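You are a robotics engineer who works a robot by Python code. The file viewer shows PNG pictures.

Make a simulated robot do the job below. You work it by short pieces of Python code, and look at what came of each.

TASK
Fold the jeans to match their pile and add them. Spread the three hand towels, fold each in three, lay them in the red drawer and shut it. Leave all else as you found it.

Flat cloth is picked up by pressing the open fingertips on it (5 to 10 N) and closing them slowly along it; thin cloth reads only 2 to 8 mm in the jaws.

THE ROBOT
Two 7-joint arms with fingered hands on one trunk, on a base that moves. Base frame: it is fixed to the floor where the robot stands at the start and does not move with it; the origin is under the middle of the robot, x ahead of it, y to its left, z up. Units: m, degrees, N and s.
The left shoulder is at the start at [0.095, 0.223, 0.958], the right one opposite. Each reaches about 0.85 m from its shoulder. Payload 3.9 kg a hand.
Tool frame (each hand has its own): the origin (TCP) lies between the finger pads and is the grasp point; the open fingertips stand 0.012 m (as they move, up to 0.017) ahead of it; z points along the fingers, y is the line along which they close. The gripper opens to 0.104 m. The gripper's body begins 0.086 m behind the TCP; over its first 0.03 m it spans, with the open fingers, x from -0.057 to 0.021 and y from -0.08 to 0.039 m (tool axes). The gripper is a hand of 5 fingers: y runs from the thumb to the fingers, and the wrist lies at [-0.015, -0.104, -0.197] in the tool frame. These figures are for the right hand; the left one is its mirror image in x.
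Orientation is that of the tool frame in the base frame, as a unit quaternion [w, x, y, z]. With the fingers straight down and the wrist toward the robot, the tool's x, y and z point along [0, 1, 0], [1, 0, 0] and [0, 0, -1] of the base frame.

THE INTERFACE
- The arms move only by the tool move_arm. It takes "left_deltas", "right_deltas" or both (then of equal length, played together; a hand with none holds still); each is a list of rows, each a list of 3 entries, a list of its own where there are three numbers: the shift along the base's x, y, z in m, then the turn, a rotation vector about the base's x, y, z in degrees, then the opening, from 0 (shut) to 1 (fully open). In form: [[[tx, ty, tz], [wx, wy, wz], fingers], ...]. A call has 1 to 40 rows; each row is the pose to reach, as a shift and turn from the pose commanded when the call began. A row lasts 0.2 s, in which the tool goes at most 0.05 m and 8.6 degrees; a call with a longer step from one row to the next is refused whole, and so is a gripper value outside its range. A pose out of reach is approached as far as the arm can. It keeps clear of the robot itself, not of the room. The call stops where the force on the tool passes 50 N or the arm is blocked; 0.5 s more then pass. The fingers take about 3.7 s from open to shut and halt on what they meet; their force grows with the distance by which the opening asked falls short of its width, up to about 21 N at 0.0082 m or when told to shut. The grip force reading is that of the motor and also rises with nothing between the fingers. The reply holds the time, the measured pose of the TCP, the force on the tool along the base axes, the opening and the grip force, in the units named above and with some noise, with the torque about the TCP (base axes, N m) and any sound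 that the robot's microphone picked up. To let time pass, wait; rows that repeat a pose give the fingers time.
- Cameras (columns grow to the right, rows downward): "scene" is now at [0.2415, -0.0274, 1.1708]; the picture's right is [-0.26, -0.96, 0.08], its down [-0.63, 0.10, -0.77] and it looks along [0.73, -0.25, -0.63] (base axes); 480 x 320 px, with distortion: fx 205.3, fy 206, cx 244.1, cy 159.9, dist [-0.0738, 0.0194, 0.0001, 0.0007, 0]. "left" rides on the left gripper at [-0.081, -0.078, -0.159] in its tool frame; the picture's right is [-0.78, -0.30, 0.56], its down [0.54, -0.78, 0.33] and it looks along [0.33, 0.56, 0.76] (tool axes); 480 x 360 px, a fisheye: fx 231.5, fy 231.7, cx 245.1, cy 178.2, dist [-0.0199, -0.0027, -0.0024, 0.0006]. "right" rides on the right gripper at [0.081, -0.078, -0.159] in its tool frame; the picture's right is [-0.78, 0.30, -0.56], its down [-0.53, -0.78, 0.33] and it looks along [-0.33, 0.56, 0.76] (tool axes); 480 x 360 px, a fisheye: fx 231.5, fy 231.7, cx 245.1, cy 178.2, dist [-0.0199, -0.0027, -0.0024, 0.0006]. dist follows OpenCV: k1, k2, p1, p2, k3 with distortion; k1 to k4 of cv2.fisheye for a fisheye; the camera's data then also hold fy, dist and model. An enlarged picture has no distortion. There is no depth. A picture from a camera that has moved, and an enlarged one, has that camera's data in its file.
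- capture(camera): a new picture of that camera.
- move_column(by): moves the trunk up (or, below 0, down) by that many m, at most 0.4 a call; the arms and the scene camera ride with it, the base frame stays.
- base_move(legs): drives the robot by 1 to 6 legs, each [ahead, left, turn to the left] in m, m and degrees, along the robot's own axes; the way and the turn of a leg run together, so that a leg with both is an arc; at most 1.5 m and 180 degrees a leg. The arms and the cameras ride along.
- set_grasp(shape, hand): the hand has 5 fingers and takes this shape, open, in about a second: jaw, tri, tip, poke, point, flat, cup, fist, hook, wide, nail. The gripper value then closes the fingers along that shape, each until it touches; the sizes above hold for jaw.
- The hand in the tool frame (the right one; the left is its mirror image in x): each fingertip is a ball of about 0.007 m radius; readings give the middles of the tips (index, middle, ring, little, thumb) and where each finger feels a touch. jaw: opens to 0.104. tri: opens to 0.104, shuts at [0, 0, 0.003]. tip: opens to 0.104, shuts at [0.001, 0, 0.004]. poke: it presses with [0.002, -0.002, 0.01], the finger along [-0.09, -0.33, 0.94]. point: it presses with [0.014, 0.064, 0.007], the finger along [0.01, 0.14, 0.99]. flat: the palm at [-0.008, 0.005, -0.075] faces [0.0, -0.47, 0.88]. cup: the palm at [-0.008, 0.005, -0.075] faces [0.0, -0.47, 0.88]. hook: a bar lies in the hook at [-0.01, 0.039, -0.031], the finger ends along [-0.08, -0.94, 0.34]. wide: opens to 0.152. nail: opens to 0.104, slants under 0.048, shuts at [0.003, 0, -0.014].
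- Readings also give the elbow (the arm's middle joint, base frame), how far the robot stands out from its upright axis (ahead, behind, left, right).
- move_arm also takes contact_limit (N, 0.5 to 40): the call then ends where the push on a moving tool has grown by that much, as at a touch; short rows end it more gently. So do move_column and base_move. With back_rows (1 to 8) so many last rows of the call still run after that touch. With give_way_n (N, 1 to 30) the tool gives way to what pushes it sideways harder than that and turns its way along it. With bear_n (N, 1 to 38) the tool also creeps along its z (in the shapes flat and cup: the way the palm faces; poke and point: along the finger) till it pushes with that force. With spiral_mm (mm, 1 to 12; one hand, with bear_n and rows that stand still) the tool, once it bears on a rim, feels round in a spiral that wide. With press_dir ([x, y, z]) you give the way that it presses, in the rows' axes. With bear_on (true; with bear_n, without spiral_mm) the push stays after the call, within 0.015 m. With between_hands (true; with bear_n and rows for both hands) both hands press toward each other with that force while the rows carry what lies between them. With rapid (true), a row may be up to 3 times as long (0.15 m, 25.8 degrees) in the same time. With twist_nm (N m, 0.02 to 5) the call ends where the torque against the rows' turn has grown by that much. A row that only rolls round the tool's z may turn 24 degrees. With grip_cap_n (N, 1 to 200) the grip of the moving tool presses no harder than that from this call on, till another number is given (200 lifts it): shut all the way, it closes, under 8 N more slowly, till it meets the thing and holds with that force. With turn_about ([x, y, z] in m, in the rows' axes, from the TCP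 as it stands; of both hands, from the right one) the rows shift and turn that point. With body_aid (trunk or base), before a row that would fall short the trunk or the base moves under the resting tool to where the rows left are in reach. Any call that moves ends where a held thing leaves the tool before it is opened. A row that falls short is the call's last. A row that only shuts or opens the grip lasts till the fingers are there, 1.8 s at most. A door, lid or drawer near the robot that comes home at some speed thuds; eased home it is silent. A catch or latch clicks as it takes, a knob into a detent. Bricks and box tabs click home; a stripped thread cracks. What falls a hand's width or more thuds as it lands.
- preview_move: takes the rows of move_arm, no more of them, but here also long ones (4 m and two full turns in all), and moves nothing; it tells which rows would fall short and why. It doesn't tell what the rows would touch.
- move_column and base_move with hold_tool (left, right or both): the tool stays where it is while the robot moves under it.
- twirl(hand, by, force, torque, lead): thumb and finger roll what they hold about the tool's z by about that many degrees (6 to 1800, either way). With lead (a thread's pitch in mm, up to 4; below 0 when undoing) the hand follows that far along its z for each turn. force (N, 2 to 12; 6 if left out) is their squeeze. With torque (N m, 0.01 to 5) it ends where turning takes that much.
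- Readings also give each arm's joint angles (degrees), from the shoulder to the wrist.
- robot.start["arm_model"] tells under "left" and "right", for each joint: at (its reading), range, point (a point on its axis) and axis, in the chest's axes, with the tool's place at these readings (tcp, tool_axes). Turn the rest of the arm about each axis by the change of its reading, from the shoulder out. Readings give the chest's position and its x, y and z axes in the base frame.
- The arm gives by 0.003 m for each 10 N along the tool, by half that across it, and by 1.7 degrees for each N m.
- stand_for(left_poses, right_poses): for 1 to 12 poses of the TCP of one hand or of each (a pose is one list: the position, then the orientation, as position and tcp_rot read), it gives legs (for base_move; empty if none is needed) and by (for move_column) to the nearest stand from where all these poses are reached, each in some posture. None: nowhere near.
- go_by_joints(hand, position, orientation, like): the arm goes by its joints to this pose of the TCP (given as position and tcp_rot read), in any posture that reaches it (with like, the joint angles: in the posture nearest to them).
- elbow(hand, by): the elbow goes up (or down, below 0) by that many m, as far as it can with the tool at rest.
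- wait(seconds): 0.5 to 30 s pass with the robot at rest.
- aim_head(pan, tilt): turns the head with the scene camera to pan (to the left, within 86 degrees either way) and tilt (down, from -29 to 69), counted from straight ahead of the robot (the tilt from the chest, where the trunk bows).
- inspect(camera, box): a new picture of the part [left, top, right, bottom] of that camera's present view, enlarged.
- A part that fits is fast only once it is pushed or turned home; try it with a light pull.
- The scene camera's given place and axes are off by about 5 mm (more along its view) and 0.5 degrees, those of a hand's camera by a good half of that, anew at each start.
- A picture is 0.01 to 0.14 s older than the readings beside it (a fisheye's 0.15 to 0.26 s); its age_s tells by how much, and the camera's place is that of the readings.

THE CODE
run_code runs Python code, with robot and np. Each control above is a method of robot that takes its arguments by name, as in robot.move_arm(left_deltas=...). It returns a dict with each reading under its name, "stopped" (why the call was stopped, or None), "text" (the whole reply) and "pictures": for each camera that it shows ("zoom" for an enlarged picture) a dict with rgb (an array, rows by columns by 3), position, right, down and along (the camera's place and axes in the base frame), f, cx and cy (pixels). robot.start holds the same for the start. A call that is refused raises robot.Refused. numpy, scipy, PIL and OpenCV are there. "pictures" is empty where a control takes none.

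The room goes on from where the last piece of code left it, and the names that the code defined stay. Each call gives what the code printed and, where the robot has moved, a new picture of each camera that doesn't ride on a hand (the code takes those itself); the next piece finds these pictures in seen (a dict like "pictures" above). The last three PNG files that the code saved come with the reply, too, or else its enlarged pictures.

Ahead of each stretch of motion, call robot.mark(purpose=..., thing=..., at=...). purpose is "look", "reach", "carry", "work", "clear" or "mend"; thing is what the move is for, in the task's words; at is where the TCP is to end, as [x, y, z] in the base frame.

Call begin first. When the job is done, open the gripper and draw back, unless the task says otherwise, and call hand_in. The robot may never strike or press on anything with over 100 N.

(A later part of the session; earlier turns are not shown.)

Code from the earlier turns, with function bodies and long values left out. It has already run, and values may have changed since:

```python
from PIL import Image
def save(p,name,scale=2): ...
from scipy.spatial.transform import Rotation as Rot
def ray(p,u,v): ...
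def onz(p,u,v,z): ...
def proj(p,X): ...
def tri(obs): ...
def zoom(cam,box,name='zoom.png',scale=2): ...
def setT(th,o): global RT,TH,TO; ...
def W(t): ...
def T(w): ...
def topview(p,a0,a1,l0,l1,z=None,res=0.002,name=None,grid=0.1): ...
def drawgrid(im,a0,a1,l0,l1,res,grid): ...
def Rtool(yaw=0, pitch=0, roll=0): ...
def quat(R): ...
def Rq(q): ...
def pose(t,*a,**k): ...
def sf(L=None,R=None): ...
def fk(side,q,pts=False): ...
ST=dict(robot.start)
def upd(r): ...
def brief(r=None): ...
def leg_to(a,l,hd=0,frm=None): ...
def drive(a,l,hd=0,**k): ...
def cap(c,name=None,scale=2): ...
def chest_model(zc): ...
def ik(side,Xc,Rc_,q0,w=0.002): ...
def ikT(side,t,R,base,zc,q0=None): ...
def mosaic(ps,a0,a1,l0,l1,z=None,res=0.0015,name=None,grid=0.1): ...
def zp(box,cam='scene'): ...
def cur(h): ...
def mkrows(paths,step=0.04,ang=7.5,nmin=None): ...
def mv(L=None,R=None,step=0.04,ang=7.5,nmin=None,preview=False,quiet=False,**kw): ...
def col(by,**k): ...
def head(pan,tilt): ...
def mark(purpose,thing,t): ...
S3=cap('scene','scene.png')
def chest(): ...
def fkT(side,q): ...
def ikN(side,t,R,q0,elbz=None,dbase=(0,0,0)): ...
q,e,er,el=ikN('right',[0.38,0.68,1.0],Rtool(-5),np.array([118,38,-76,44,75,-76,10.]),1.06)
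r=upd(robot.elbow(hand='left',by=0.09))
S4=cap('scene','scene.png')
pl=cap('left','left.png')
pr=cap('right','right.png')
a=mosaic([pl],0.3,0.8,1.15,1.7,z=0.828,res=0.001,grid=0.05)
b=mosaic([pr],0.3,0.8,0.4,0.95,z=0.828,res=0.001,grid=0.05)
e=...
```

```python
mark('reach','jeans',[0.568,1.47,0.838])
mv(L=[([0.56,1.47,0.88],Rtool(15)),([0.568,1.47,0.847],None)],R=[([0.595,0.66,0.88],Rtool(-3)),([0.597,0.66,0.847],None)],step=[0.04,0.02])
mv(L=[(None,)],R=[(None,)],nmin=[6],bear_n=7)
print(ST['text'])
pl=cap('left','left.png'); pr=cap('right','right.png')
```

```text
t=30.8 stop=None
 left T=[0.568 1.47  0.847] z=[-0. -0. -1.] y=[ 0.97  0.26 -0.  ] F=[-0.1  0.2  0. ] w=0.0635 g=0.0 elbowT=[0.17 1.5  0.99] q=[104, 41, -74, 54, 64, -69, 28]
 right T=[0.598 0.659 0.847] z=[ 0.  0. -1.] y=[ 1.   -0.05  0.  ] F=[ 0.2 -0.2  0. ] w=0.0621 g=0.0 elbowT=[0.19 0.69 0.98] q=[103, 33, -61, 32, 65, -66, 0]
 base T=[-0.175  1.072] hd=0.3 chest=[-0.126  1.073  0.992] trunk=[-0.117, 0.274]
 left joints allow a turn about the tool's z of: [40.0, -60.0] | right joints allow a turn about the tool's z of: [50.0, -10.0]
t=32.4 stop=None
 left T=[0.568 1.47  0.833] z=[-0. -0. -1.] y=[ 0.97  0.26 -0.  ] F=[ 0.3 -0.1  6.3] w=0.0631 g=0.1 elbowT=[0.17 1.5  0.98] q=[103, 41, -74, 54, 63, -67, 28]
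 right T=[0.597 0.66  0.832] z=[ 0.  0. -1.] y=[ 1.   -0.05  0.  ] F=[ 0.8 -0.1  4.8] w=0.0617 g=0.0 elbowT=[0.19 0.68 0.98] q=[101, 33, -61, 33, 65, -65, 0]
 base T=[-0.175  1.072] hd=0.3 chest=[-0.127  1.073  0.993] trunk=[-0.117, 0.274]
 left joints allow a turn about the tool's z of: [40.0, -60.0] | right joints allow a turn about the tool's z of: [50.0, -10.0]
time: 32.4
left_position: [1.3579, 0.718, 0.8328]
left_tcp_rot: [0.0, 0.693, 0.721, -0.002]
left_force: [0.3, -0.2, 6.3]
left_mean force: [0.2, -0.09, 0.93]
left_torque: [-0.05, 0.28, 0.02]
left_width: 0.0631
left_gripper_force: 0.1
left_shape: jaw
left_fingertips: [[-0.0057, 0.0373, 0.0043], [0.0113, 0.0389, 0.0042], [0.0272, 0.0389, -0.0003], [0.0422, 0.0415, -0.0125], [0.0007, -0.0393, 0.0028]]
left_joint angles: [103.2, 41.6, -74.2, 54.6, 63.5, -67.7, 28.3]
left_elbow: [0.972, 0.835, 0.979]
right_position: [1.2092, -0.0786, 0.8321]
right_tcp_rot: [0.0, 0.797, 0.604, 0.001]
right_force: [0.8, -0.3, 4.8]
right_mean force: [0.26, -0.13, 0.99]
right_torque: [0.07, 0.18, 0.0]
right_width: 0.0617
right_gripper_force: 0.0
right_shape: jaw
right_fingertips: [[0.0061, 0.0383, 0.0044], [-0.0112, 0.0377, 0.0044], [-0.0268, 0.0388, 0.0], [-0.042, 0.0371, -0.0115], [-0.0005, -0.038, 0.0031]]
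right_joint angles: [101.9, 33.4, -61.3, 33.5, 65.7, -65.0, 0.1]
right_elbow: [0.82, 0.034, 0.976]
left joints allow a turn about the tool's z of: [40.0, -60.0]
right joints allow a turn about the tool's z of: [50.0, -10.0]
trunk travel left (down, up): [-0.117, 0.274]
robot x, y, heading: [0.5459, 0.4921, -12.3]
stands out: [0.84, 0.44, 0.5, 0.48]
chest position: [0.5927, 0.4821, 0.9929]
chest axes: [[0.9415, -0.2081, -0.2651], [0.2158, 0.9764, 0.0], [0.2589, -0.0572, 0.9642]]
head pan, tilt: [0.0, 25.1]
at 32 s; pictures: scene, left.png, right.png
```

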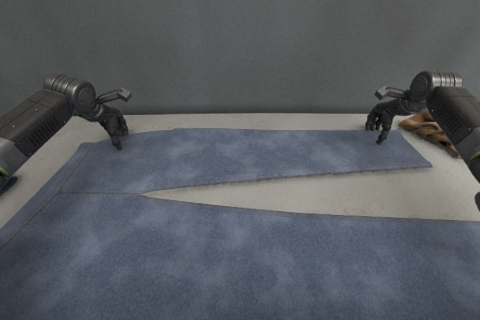

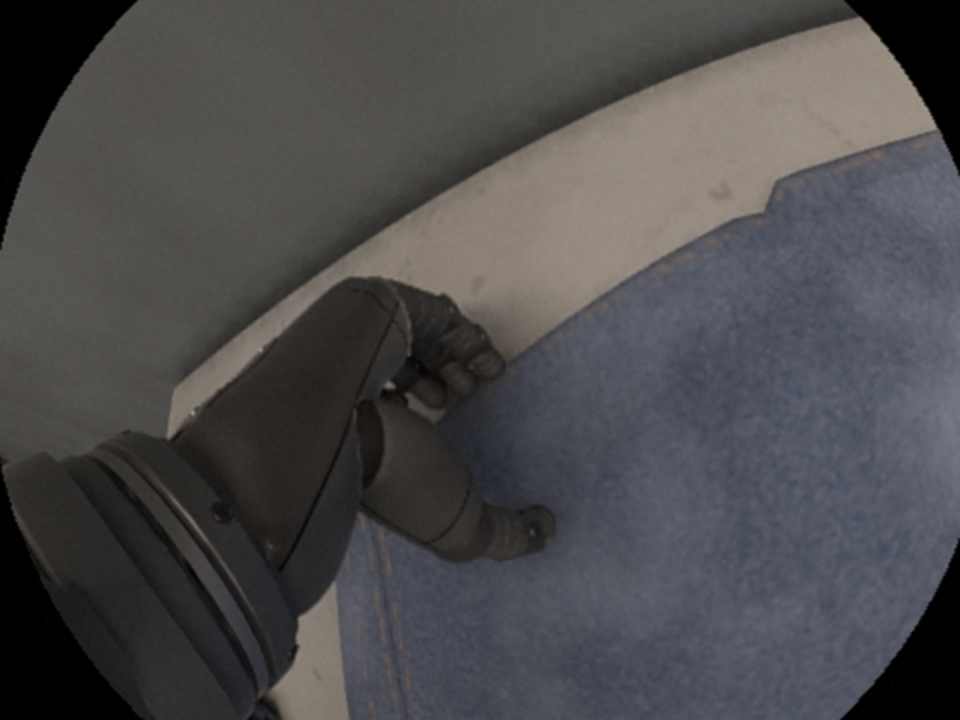

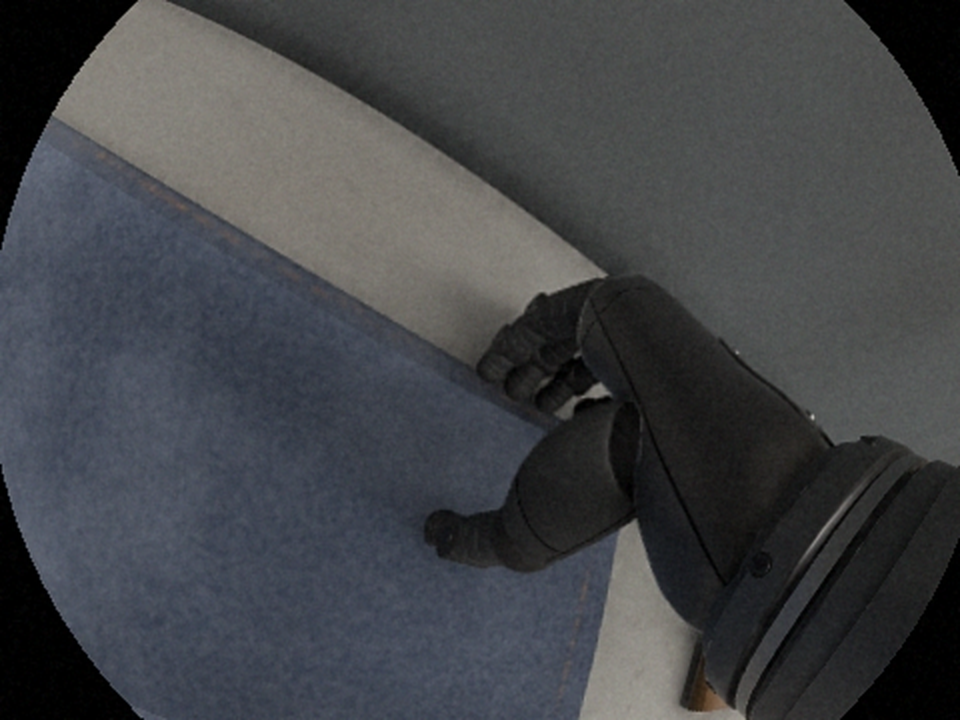

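```python
mark('work','jeans',[0.568,1.47,0.833])
mv(L=[(None,None,0.6),(None,None,0.0),(None,None,0.0)],R=[(None,None,0.6),(None,None,0.0),(None,None,0.0)],nmin=[1,12,2],bear_n=8)
print([x for x in ST['text'].split('\n') if 'finger' in x or 'torque' in x])
pl=cap('left','left.png'); pr=cap('right','right.png')
```

```text
t=40.2 stop=None
 left T=[0.568 1.468 0.831] z=[ 0. -0. -1.] y=[0.97 0.25 0.  ] F=[-2.1 -2.1  7.7] w=0.0106 g=21.7 elbowT=[0.17 1.5  0.98] q=[102, 41, -74, 55, 63, -67, 28]
 right T=[0.597 0.661 0.83 ] z=[ 0.01  0.   -1.  ] y=[ 1.   -0.05  0.01] F=[0.5 1.1 8.7] w=0.0122 g=20.5 elbowT=[0.19 0.68 0.97] q=[101, 33, -61, 34, 65, -64, 0]
 base T=[-0.175  1.072] hd=0.3 chest=[-0.128  1.073  0.993] trunk=[-0.117, 0.274]
 left_touch: [[-0.0099, 0.012, 0.0111], -, -, -, -] | right_touch: [[0.0104, 0.0136, 0.0106], [-0.0076, 0.0113, 0.0108], -, -, -] | left joints allow a turn about the tool's z of: [40.0, -60.0] | right joints allow a turn about the tool's z of: [50.0, -10.0]
['left_torque: [-0.05, 0.03, -0.02]', 'left_fingertips: [[-0.0063, 0.0123, 0.0028], [0.0119, 0.0106, 0.0025], [0.0271, 0.0093, -0.0002], [0.0426, 0.0113, -0.0117], [-0.0024, -0.0043, 0.0008]]', 'right_torque: [0.01, -0.06, 0.01]', 'right_fingertips: [[0.0055, 0.0137, 0.0031], [-0.0111, 0.0128, 0.003], [-0.0272, 0.0094, -0.0005], [-0.0429, 0.011, -0.0123], [0.0032, -0.0043, -0.0002]]']
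at 40 s; pictures: scene, left.png, right.png
```

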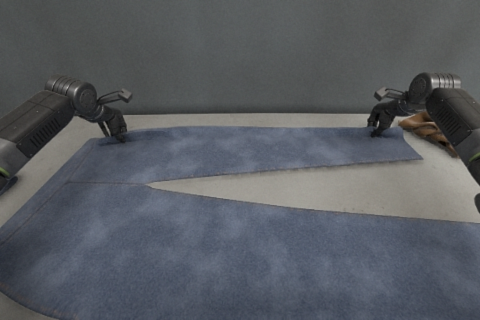

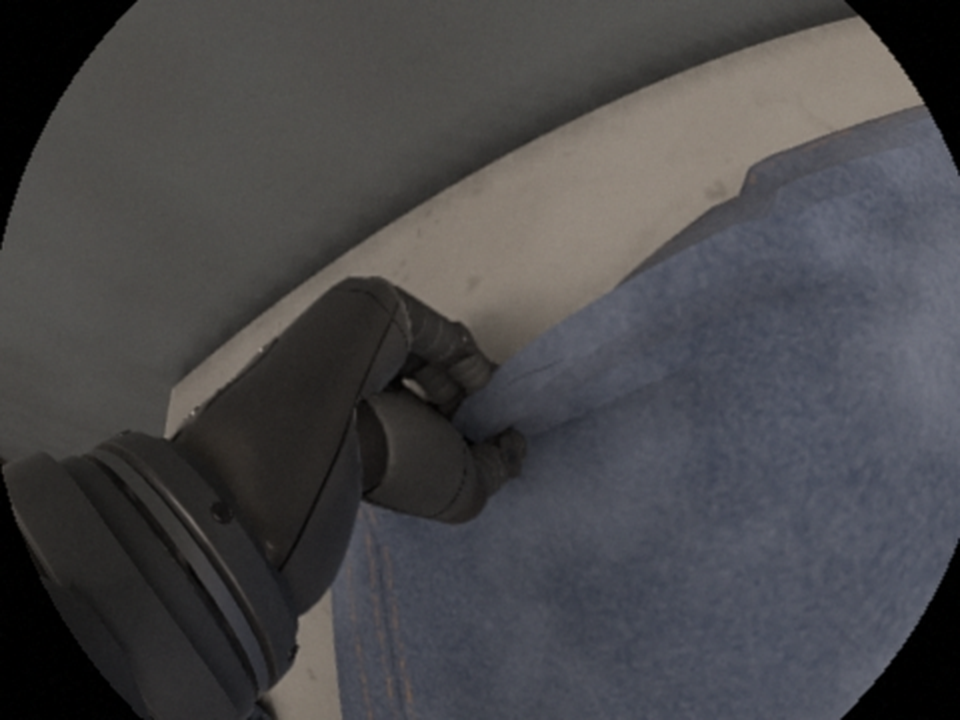

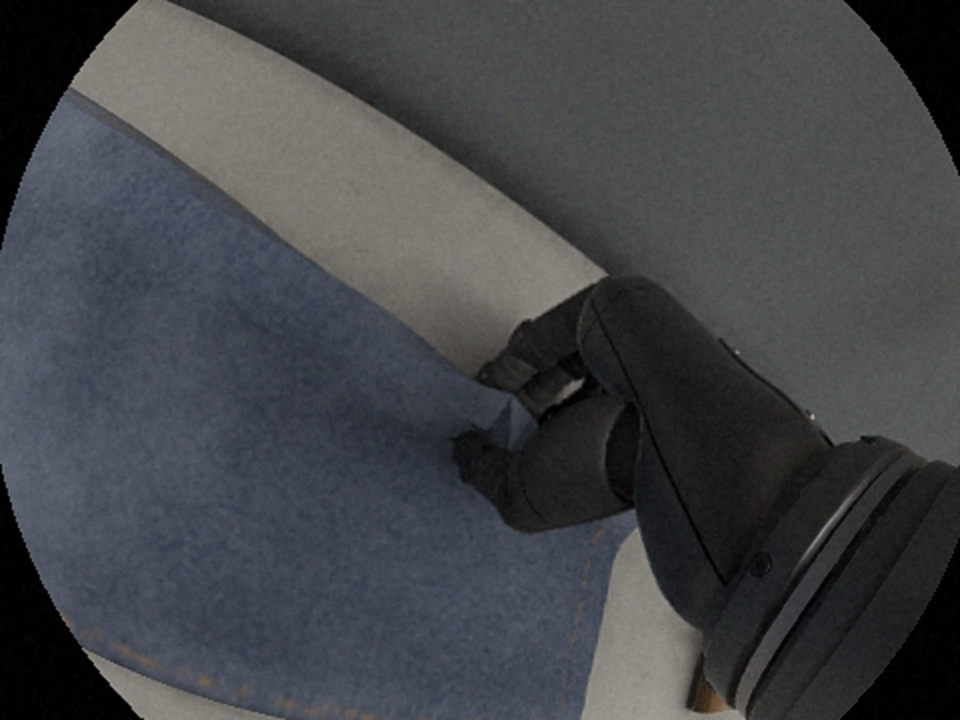

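```python
S5=cap('scene'); mosaic([S5],-0.05,0.75,0.45,1.8,z=0.823,name='t2.png',res=0.0012,grid=0.05)
ZT=0.819
mark('work','jeans',[0.47,1.47,0.99])
mv(L=[([0.56,1.47,0.87],Rtool(13,3)),([0.47,1.47,0.99],Rtool(0,25))],R=[([0.59,0.66,0.87],Rtool(-3,3)),([0.48,0.655,1.0],Rtool(-3,25))],step=[0.02,0.03])
cap('scene','scene.png');
```

```text
t=42.5 stop=None
 left T=[0.47  1.469 0.983] z=[ 0.42  0.   -0.91] y=[0.91 0.01 0.42] F=[-0.4 -4.1 -1.3] w=0.0091 g=21.3 elbowT=[0.04 1.6  0.99] q=[105, 69, -65, 97, 64, -59, 30]
 right T=[0.48  0.656 0.993] z=[ 0.41 -0.02 -0.91] y=[ 0.91 -0.04  0.41] F=[ 0.5  3.2 -2.2] w=0.0072 g=20.9 elbowT=[0.06 0.56 0.98] q=[98, 66, -53, 92, 61, -65, 26]
 base T=[-0.175  1.072] hd=0.3 chest=[-0.127  1.073  0.992] trunk=[-0.117, 0.274]
 left joints allow a turn about the tool's z of: [120.0, -170.0] | right joints allow a turn about the tool's z of: [150.0, -100.0]
at 43 s; pictures: scene, t2.png, scene.png
```

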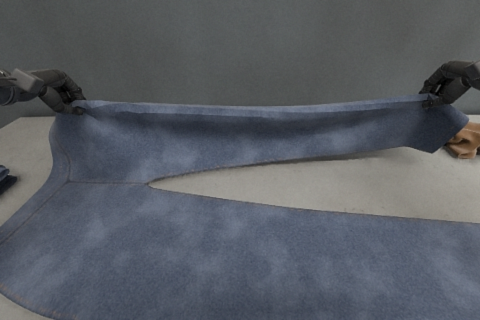

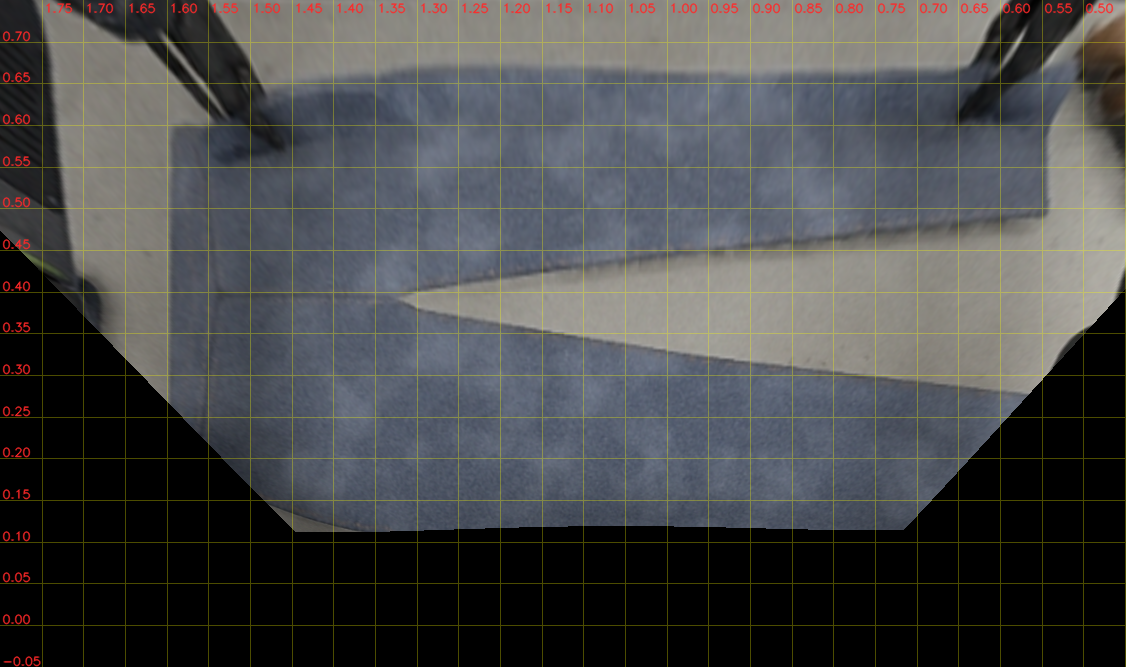

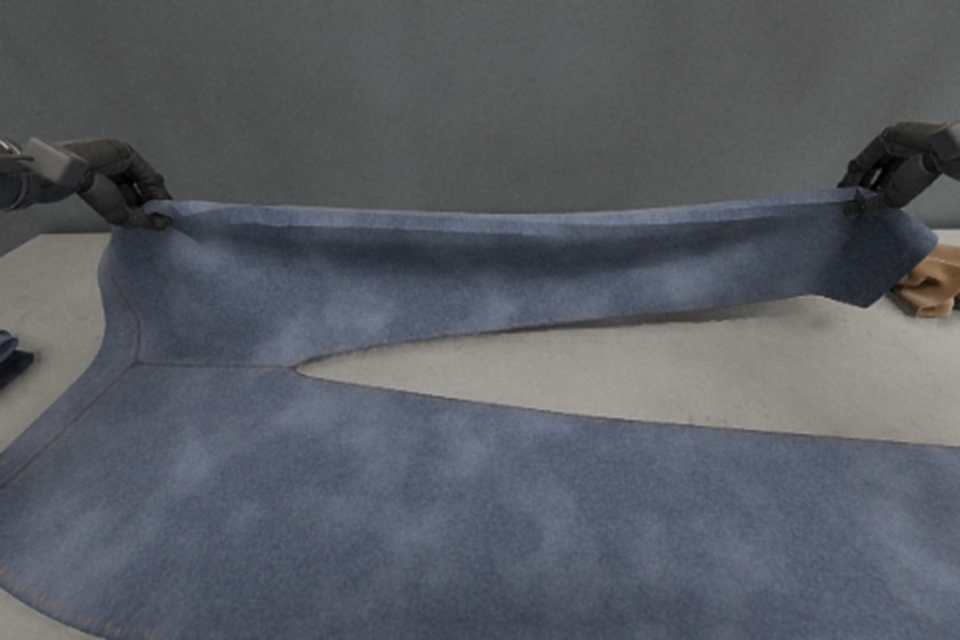

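```python
mark('work','jeans',[0.33,1.47,0.98])
drive(-0.315,1.075)
head(0,33)
S6=cap('scene','scene.png'); mosaic([S6],-0.05,0.75,0.45,1.8,z=0.823,name='t2.png',res=0.0012,grid=0.05);
```

```text
t=45.5 stop=None
 left T=[0.329 1.469 0.982] z=[ 0.42 -0.   -0.91] y=[0.91 0.   0.42] F=[-0.1 -3.9 -1.3] w=0.0072 g=21.5 elbowT=[-0.1   1.6   0.99] q=[105, 69, -65, 97, 64, -59, 30]
 right T=[0.334 0.656 0.992] z=[ 0.41 -0.03 -0.91] y=[ 0.91 -0.05  0.41] F=[ 0.4  2.9 -1.6] w=0.0072 g=20.7 elbowT=[-0.09  0.56  0.98] q=[98, 66, -53, 92, 61, -65, 26]
 base T=[-0.32  1.08] hd=0.0 chest=[-0.27   1.076  0.992] trunk=[-0.117, 0.274]
at 47 s; pictures: scene, scene.png, t2.png
```

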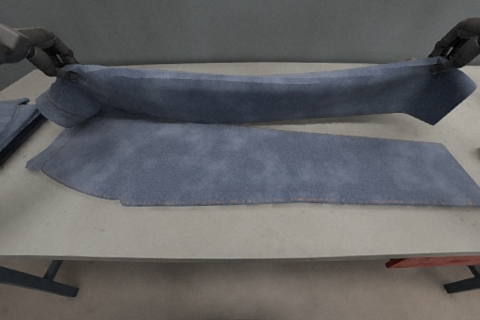

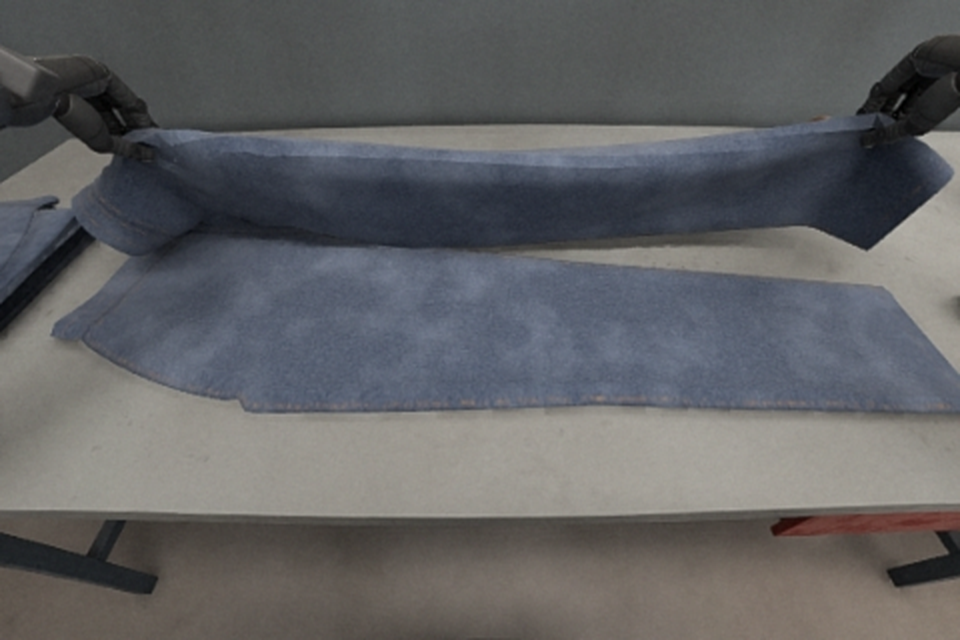

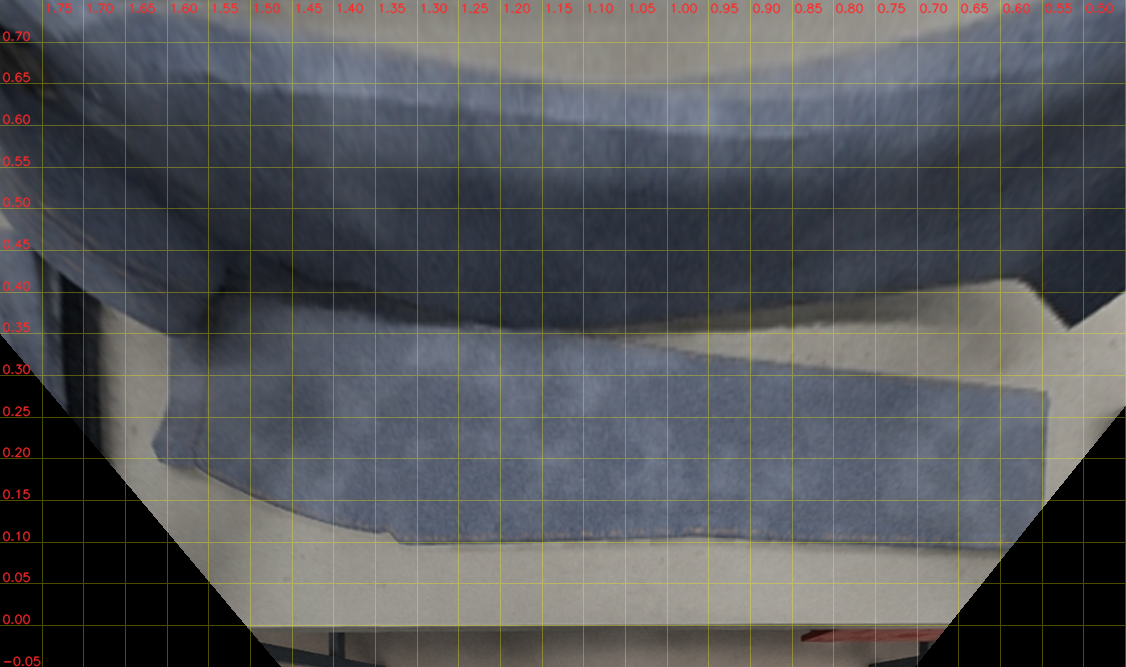

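```python
zoom('scene',[10,45,145,135],'z1.png'); zoom('scene',[360,45,480,135],'z2.png')
pl=cap('left'); pr=cap('right'); Image.fromarray(np.hstack([pl['rgb'],pr['rgb']])).resize((1440,540)).save('hands.png')
```

```text
at 47 s; pictures: z1.png, z2.png, hands.png
```

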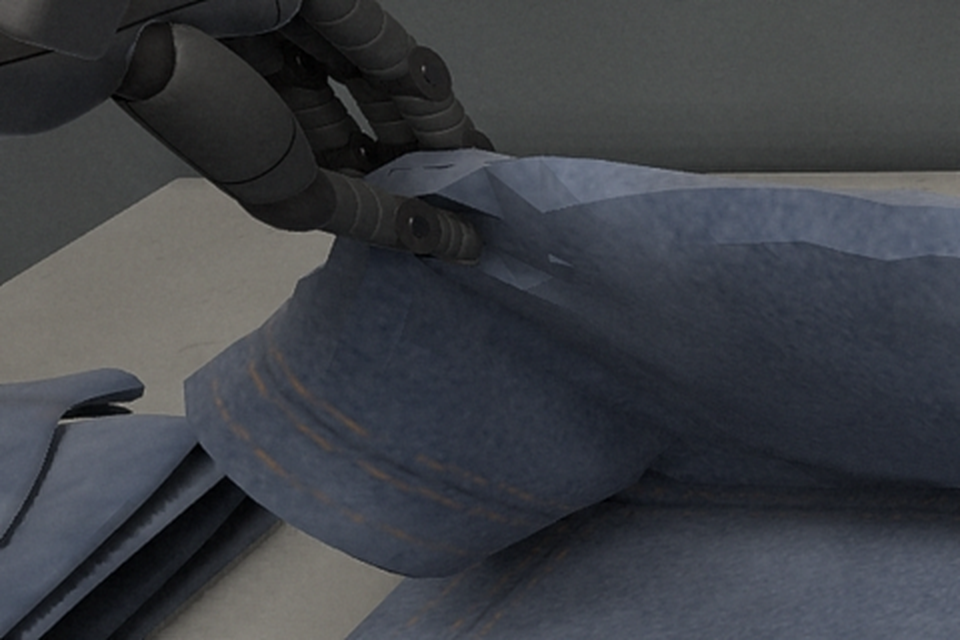

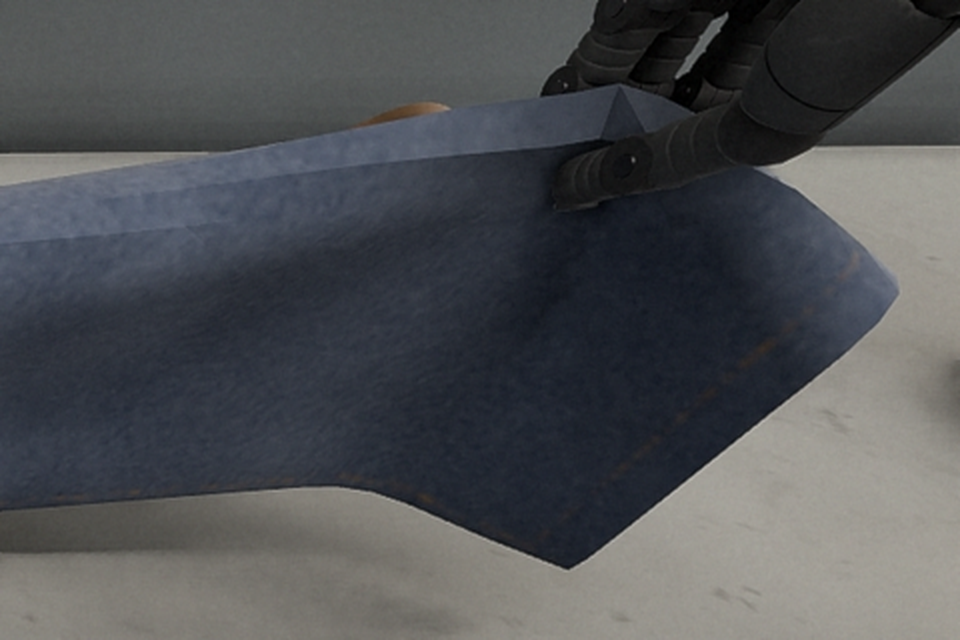

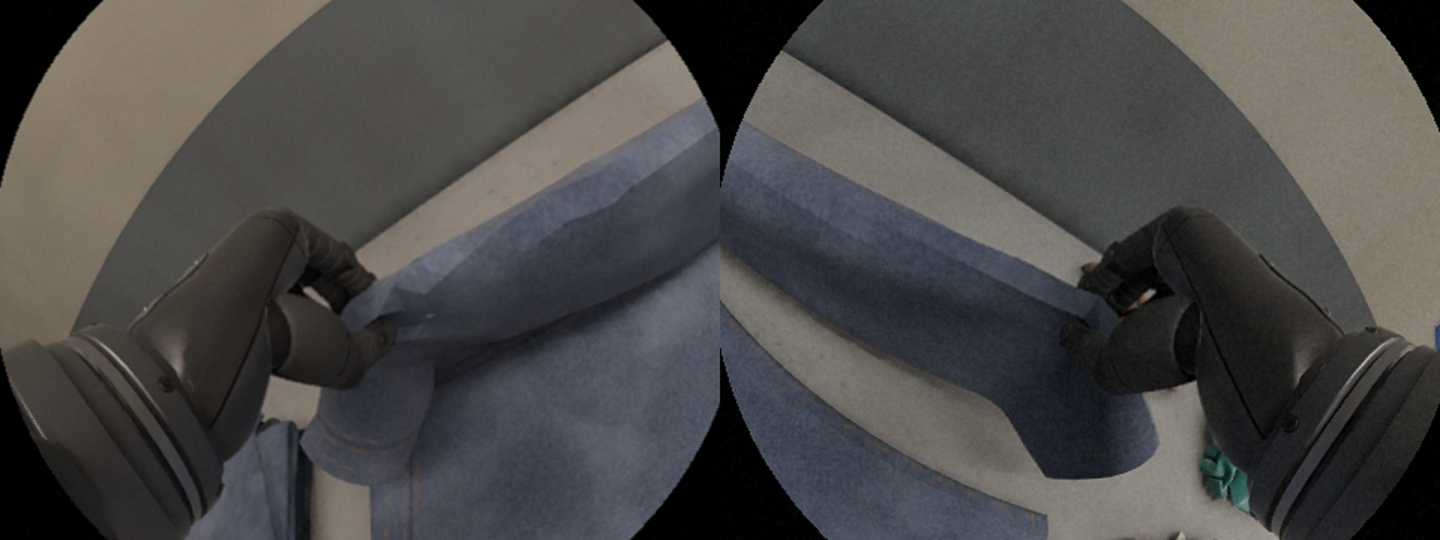

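```python
def pred(side,wps,q=None,verbose=True,dbase=(0,0,0)):
    q=np.array(ST[side+'_joint angles'] if q is None else q,float); p0,R0_,_=fkT(side,q); p0=p0+np.array(dbase); out=[]
    for w in wps:
        p1=p0 if w[0] is None else np.array(w[0],float); R1=R0_ if len(w)<2 or w[1] is None else w[1]
        rv=Rot.from_matrix(R1@R0_.T).as_rotvec(); n=max(1,int(np.linalg.norm(p1-p0)/0.05+1),int(np.degrees(np.linalg.norm(rv))/15+1))
        for k in range(1,n+1):
            q,e,er,el=ikN(side,p0+(p1-p0)*k/n,Rot.from_rotvec(rv*k/n).as_matrix()@R0_,q,dbase=dbase)
        if verbose: print(side,np.round(p1,3),'q',np.round(q).astype(int),'err',e,er,'elbow',el)
        p0,R0_=p1,R1
    return q
Lw=[([0.27,1.475,0.925],Rtool(-5,32)),([0.205,1.478,0.848],Rtool(-12,35))]
Rw=[([0.27,0.657,0.935],Rtool(0,32)),([0.158,0.66,0.848],Rtool(0,35))]
pred('left',Lw);pred('right',Rw); mv(L=Lw,R=Rw,preview=True)
```

```text
left [0.27  1.475 0.925] q [ 96  87 -70 114  59 -38  37] err 0.0 0.0 elbow [-0.194  1.626  0.983]
left [0.205 1.478 0.848] q [ 92 101 -85 122  45 -14  45] err 0.0 0.0 elbow [-0.272  1.625  0.993]
right [0.27  0.657 0.935] q [ 86  86 -58 113  56 -42  40] err 0.0 0.0 elbow [-0.196  0.528  0.98 ]
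right [0.158 0.66  0.848] q [ 92 109 -87 133  17 -26  75] err 0.0 0.0 elbow [-0.319  0.537  1.003]
7 rows: every row is in reach
left fingertips at the last pose, as now bent (base frame): [[1.014, 0.797, 0.853], [1.02, 0.813, 0.853], [1.022, 0.829, 0.853], [1.024, 0.846, 0.864], [1.002, 0.806, 0.846]]
right fingertips at the last pose, as now bent (base frame): [[0.797, 0.017, 0.854], [0.79, 0.001, 0.853], [0.782, -0.012, 0.854], [0.772, -0.025, 0.864], [0.78, 0.019, 0.848]]
at 47 s; pictures: scene
```

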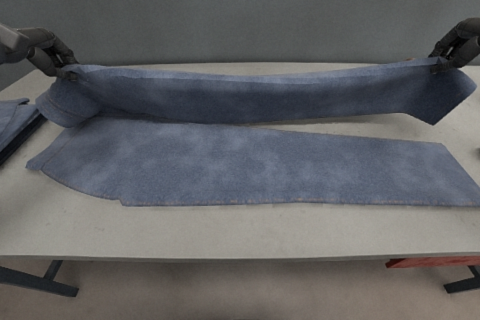

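```python
mark('work','jeans',[0.205,1.478,0.848])
mv(L=Lw,R=Rw,step=0.022)
def look(a0=-0.05,a1=0.6,l0=0.45,l1=1.8,z=0.826,res=0.0012,hands=True):
    global SS,PL,PR
    SS=cap('scene','scene.png'); mosaic([SS],a0,a1,l0,l1,z=z,name='top.png',res=res,grid=0.05)
    if hands:
        PL=cap('left'); PR=cap('right'); Image.fromarray(np.hstack([PL['rgb'],PR['rgb']])).resize((1440,540),Image.LANCZOS).save('hands.png')
look()
```

```text
t=49.7 stop=None
 left T=[0.204 1.478 0.85 ] z=[ 0.57 -0.12 -0.82] y=[ 0.8  -0.17  0.58] F=[ 1.  -4.9  0.6] w=0.0072 g=20.8 elbowT=[-0.27  1.62  1.  ] q=[86, 100, -80, 121, 43, -12, 47]
 right T=[0.157 0.662 0.85 ] z=[ 0.58  0.01 -0.82] y=[ 0.82 -0.    0.58] F=[ 1.6  2.9 -0.8] w=0.0072 g=21.2 elbowT=[-0.32  0.54  1.02] q=[83, 108, -80, 133, 12, -25, 81]
 base T=[-0.32  1.08] hd=0.0 chest=[-0.273  1.076  0.993] trunk=[-0.117, 0.274]
 left joints allow a turn about the tool's z of: [0.0, -140.0] | right joints allow a turn about the tool's z of: [120.0, -310.0]
at 50 s; pictures: scene, scene.png, top.png, hands.png
```

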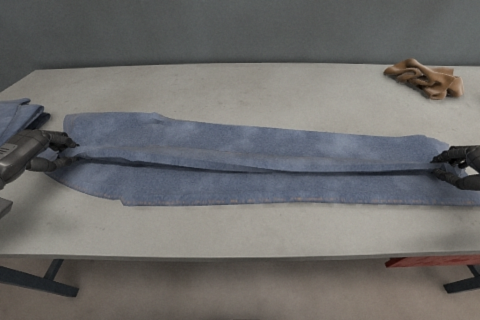

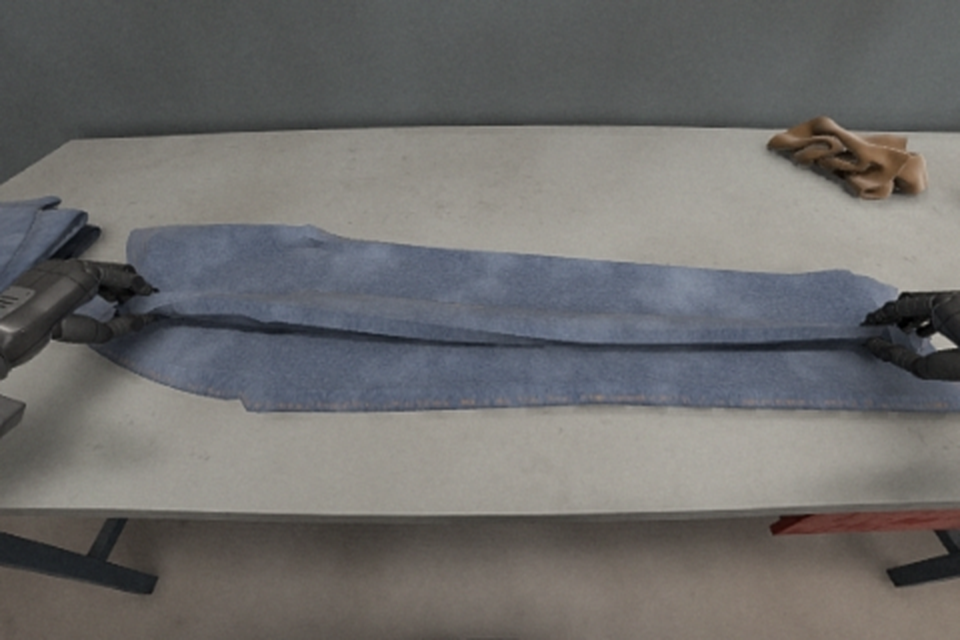

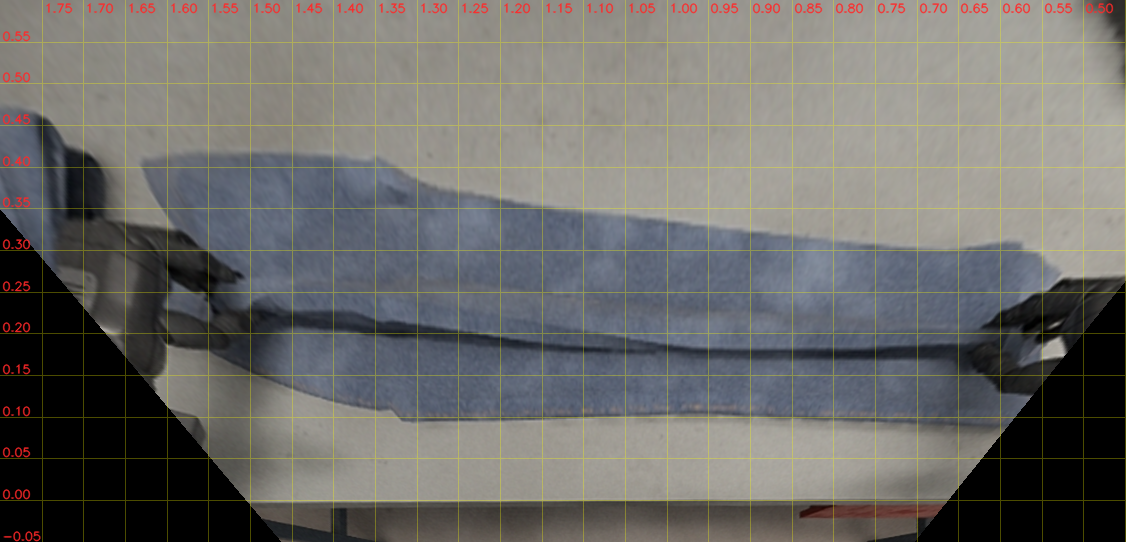

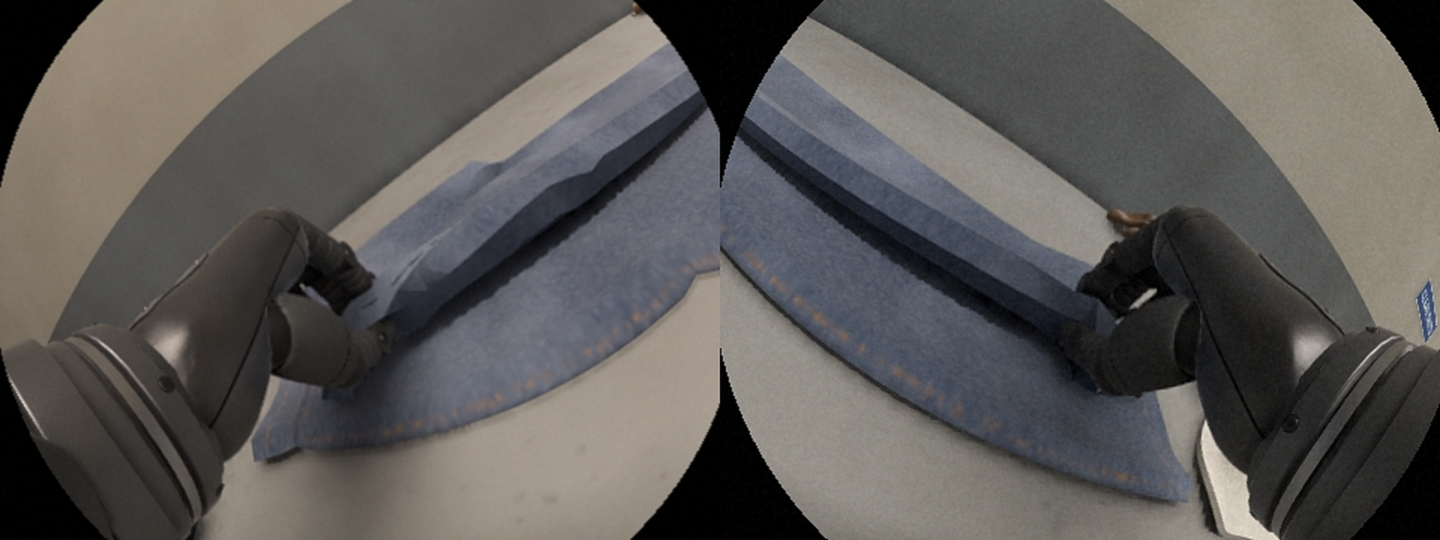

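```python
mark('clear','jeans',[0.12,1.48,0.95])
mv(L=[([0.195,1.475,0.856],None,0.0),([0.195,1.475,0.858],None,0.35),([0.14,1.48,0.865],Rtool(-12,25),0.45),([0.12,1.48,0.95],Rtool(0,10),0.6)],
   R=[([0.148,0.665,0.856],None,0.0),([0.148,0.665,0.858],None,0.35),([0.095,0.66,0.865],Rtool(0,25),0.45),([0.1,0.66,0.95],Rtool(0,10),0.6)],nmin=[1,5,4,3],step=0.03)
look()
```

```text
t=54.6 stop=None
 left T=[0.12  1.483 0.95 ] z=[ 0.17  0.   -0.99] y=[0.99 0.   0.17] F=[-0.   0.1  0.2] w=0.0621 g=0.0 elbowT=[-0.28  1.62  1.03] q=[71, 102, -30, 124, 88, -66, 31]
 right T=[0.101 0.657 0.95 ] z=[ 0.17 -0.01 -0.98] y=[ 0.98 -0.    0.17] F=[ 0.3 -0.6 -0.3] w=0.0616 g=0.1 elbowT=[-0.33  0.61  1.18] q=[45, 134, -27, 126, 111, -31, 18]
 base T=[-0.32  1.08] hd=0.0 chest=[-0.273  1.076  0.992] trunk=[-0.117, 0.274]
 left joints allow a turn about the tool's z of: [110.0, -40.0] | right joints allow a turn about the tool's z of: [160.0, -100.0]
at 55 s; pictures: scene, scene.png, top.png, hands.png
```

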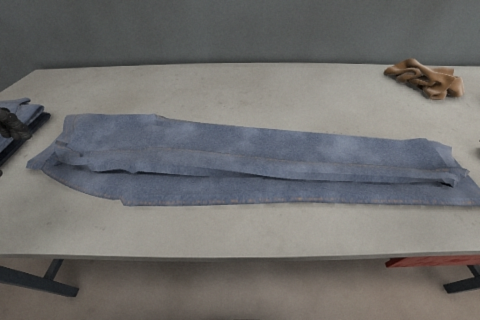

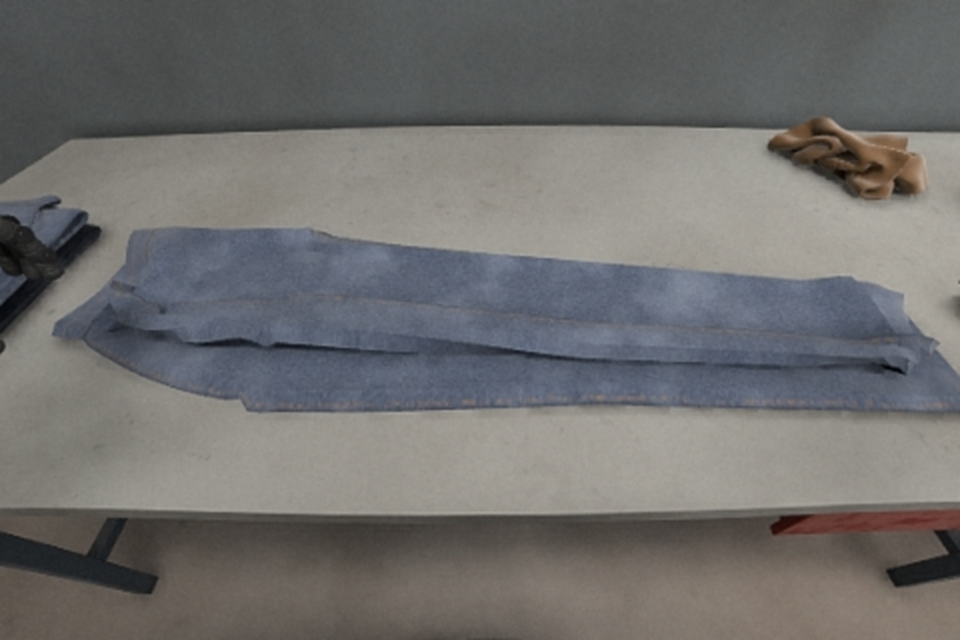

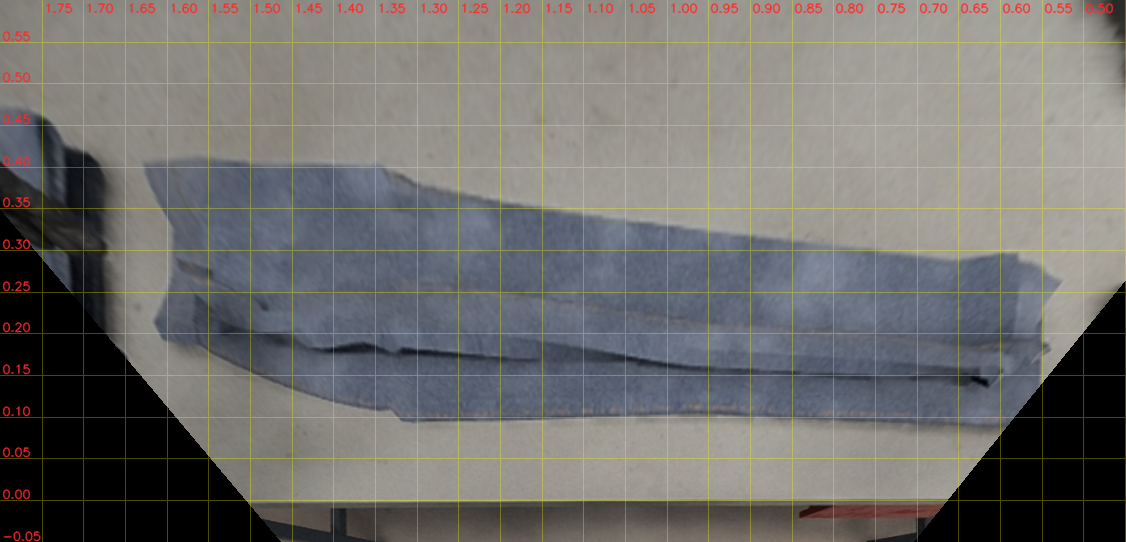

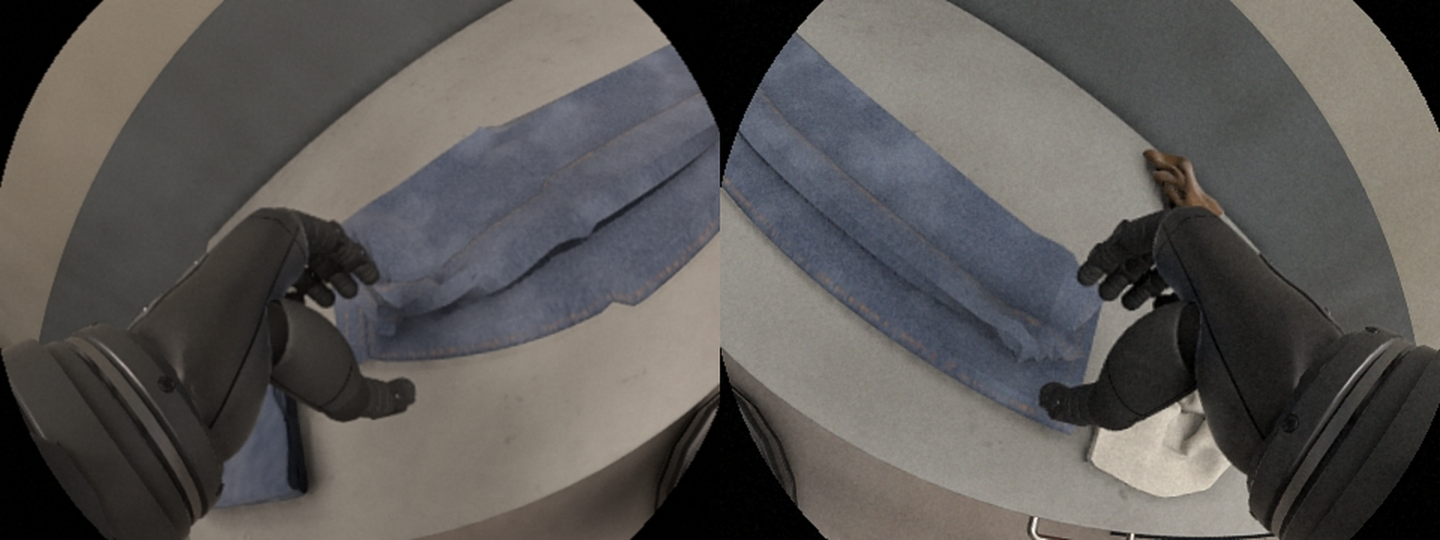

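```python
zoom('scene',[15,105,145,192],'z1.png'); zoom('scene',[380,128,480,195],'z2.png')
a=zp([210,150,330,240],'left'); b=zp([160,160,280,250],'right')
Image.fromarray(np.hstack([a['rgb'],b['rgb']])).resize((1440,540),Image.LANCZOS).save('hands.png')
```

```text
at 55 s; pictures: z1.png, z2.png, hands.png
```

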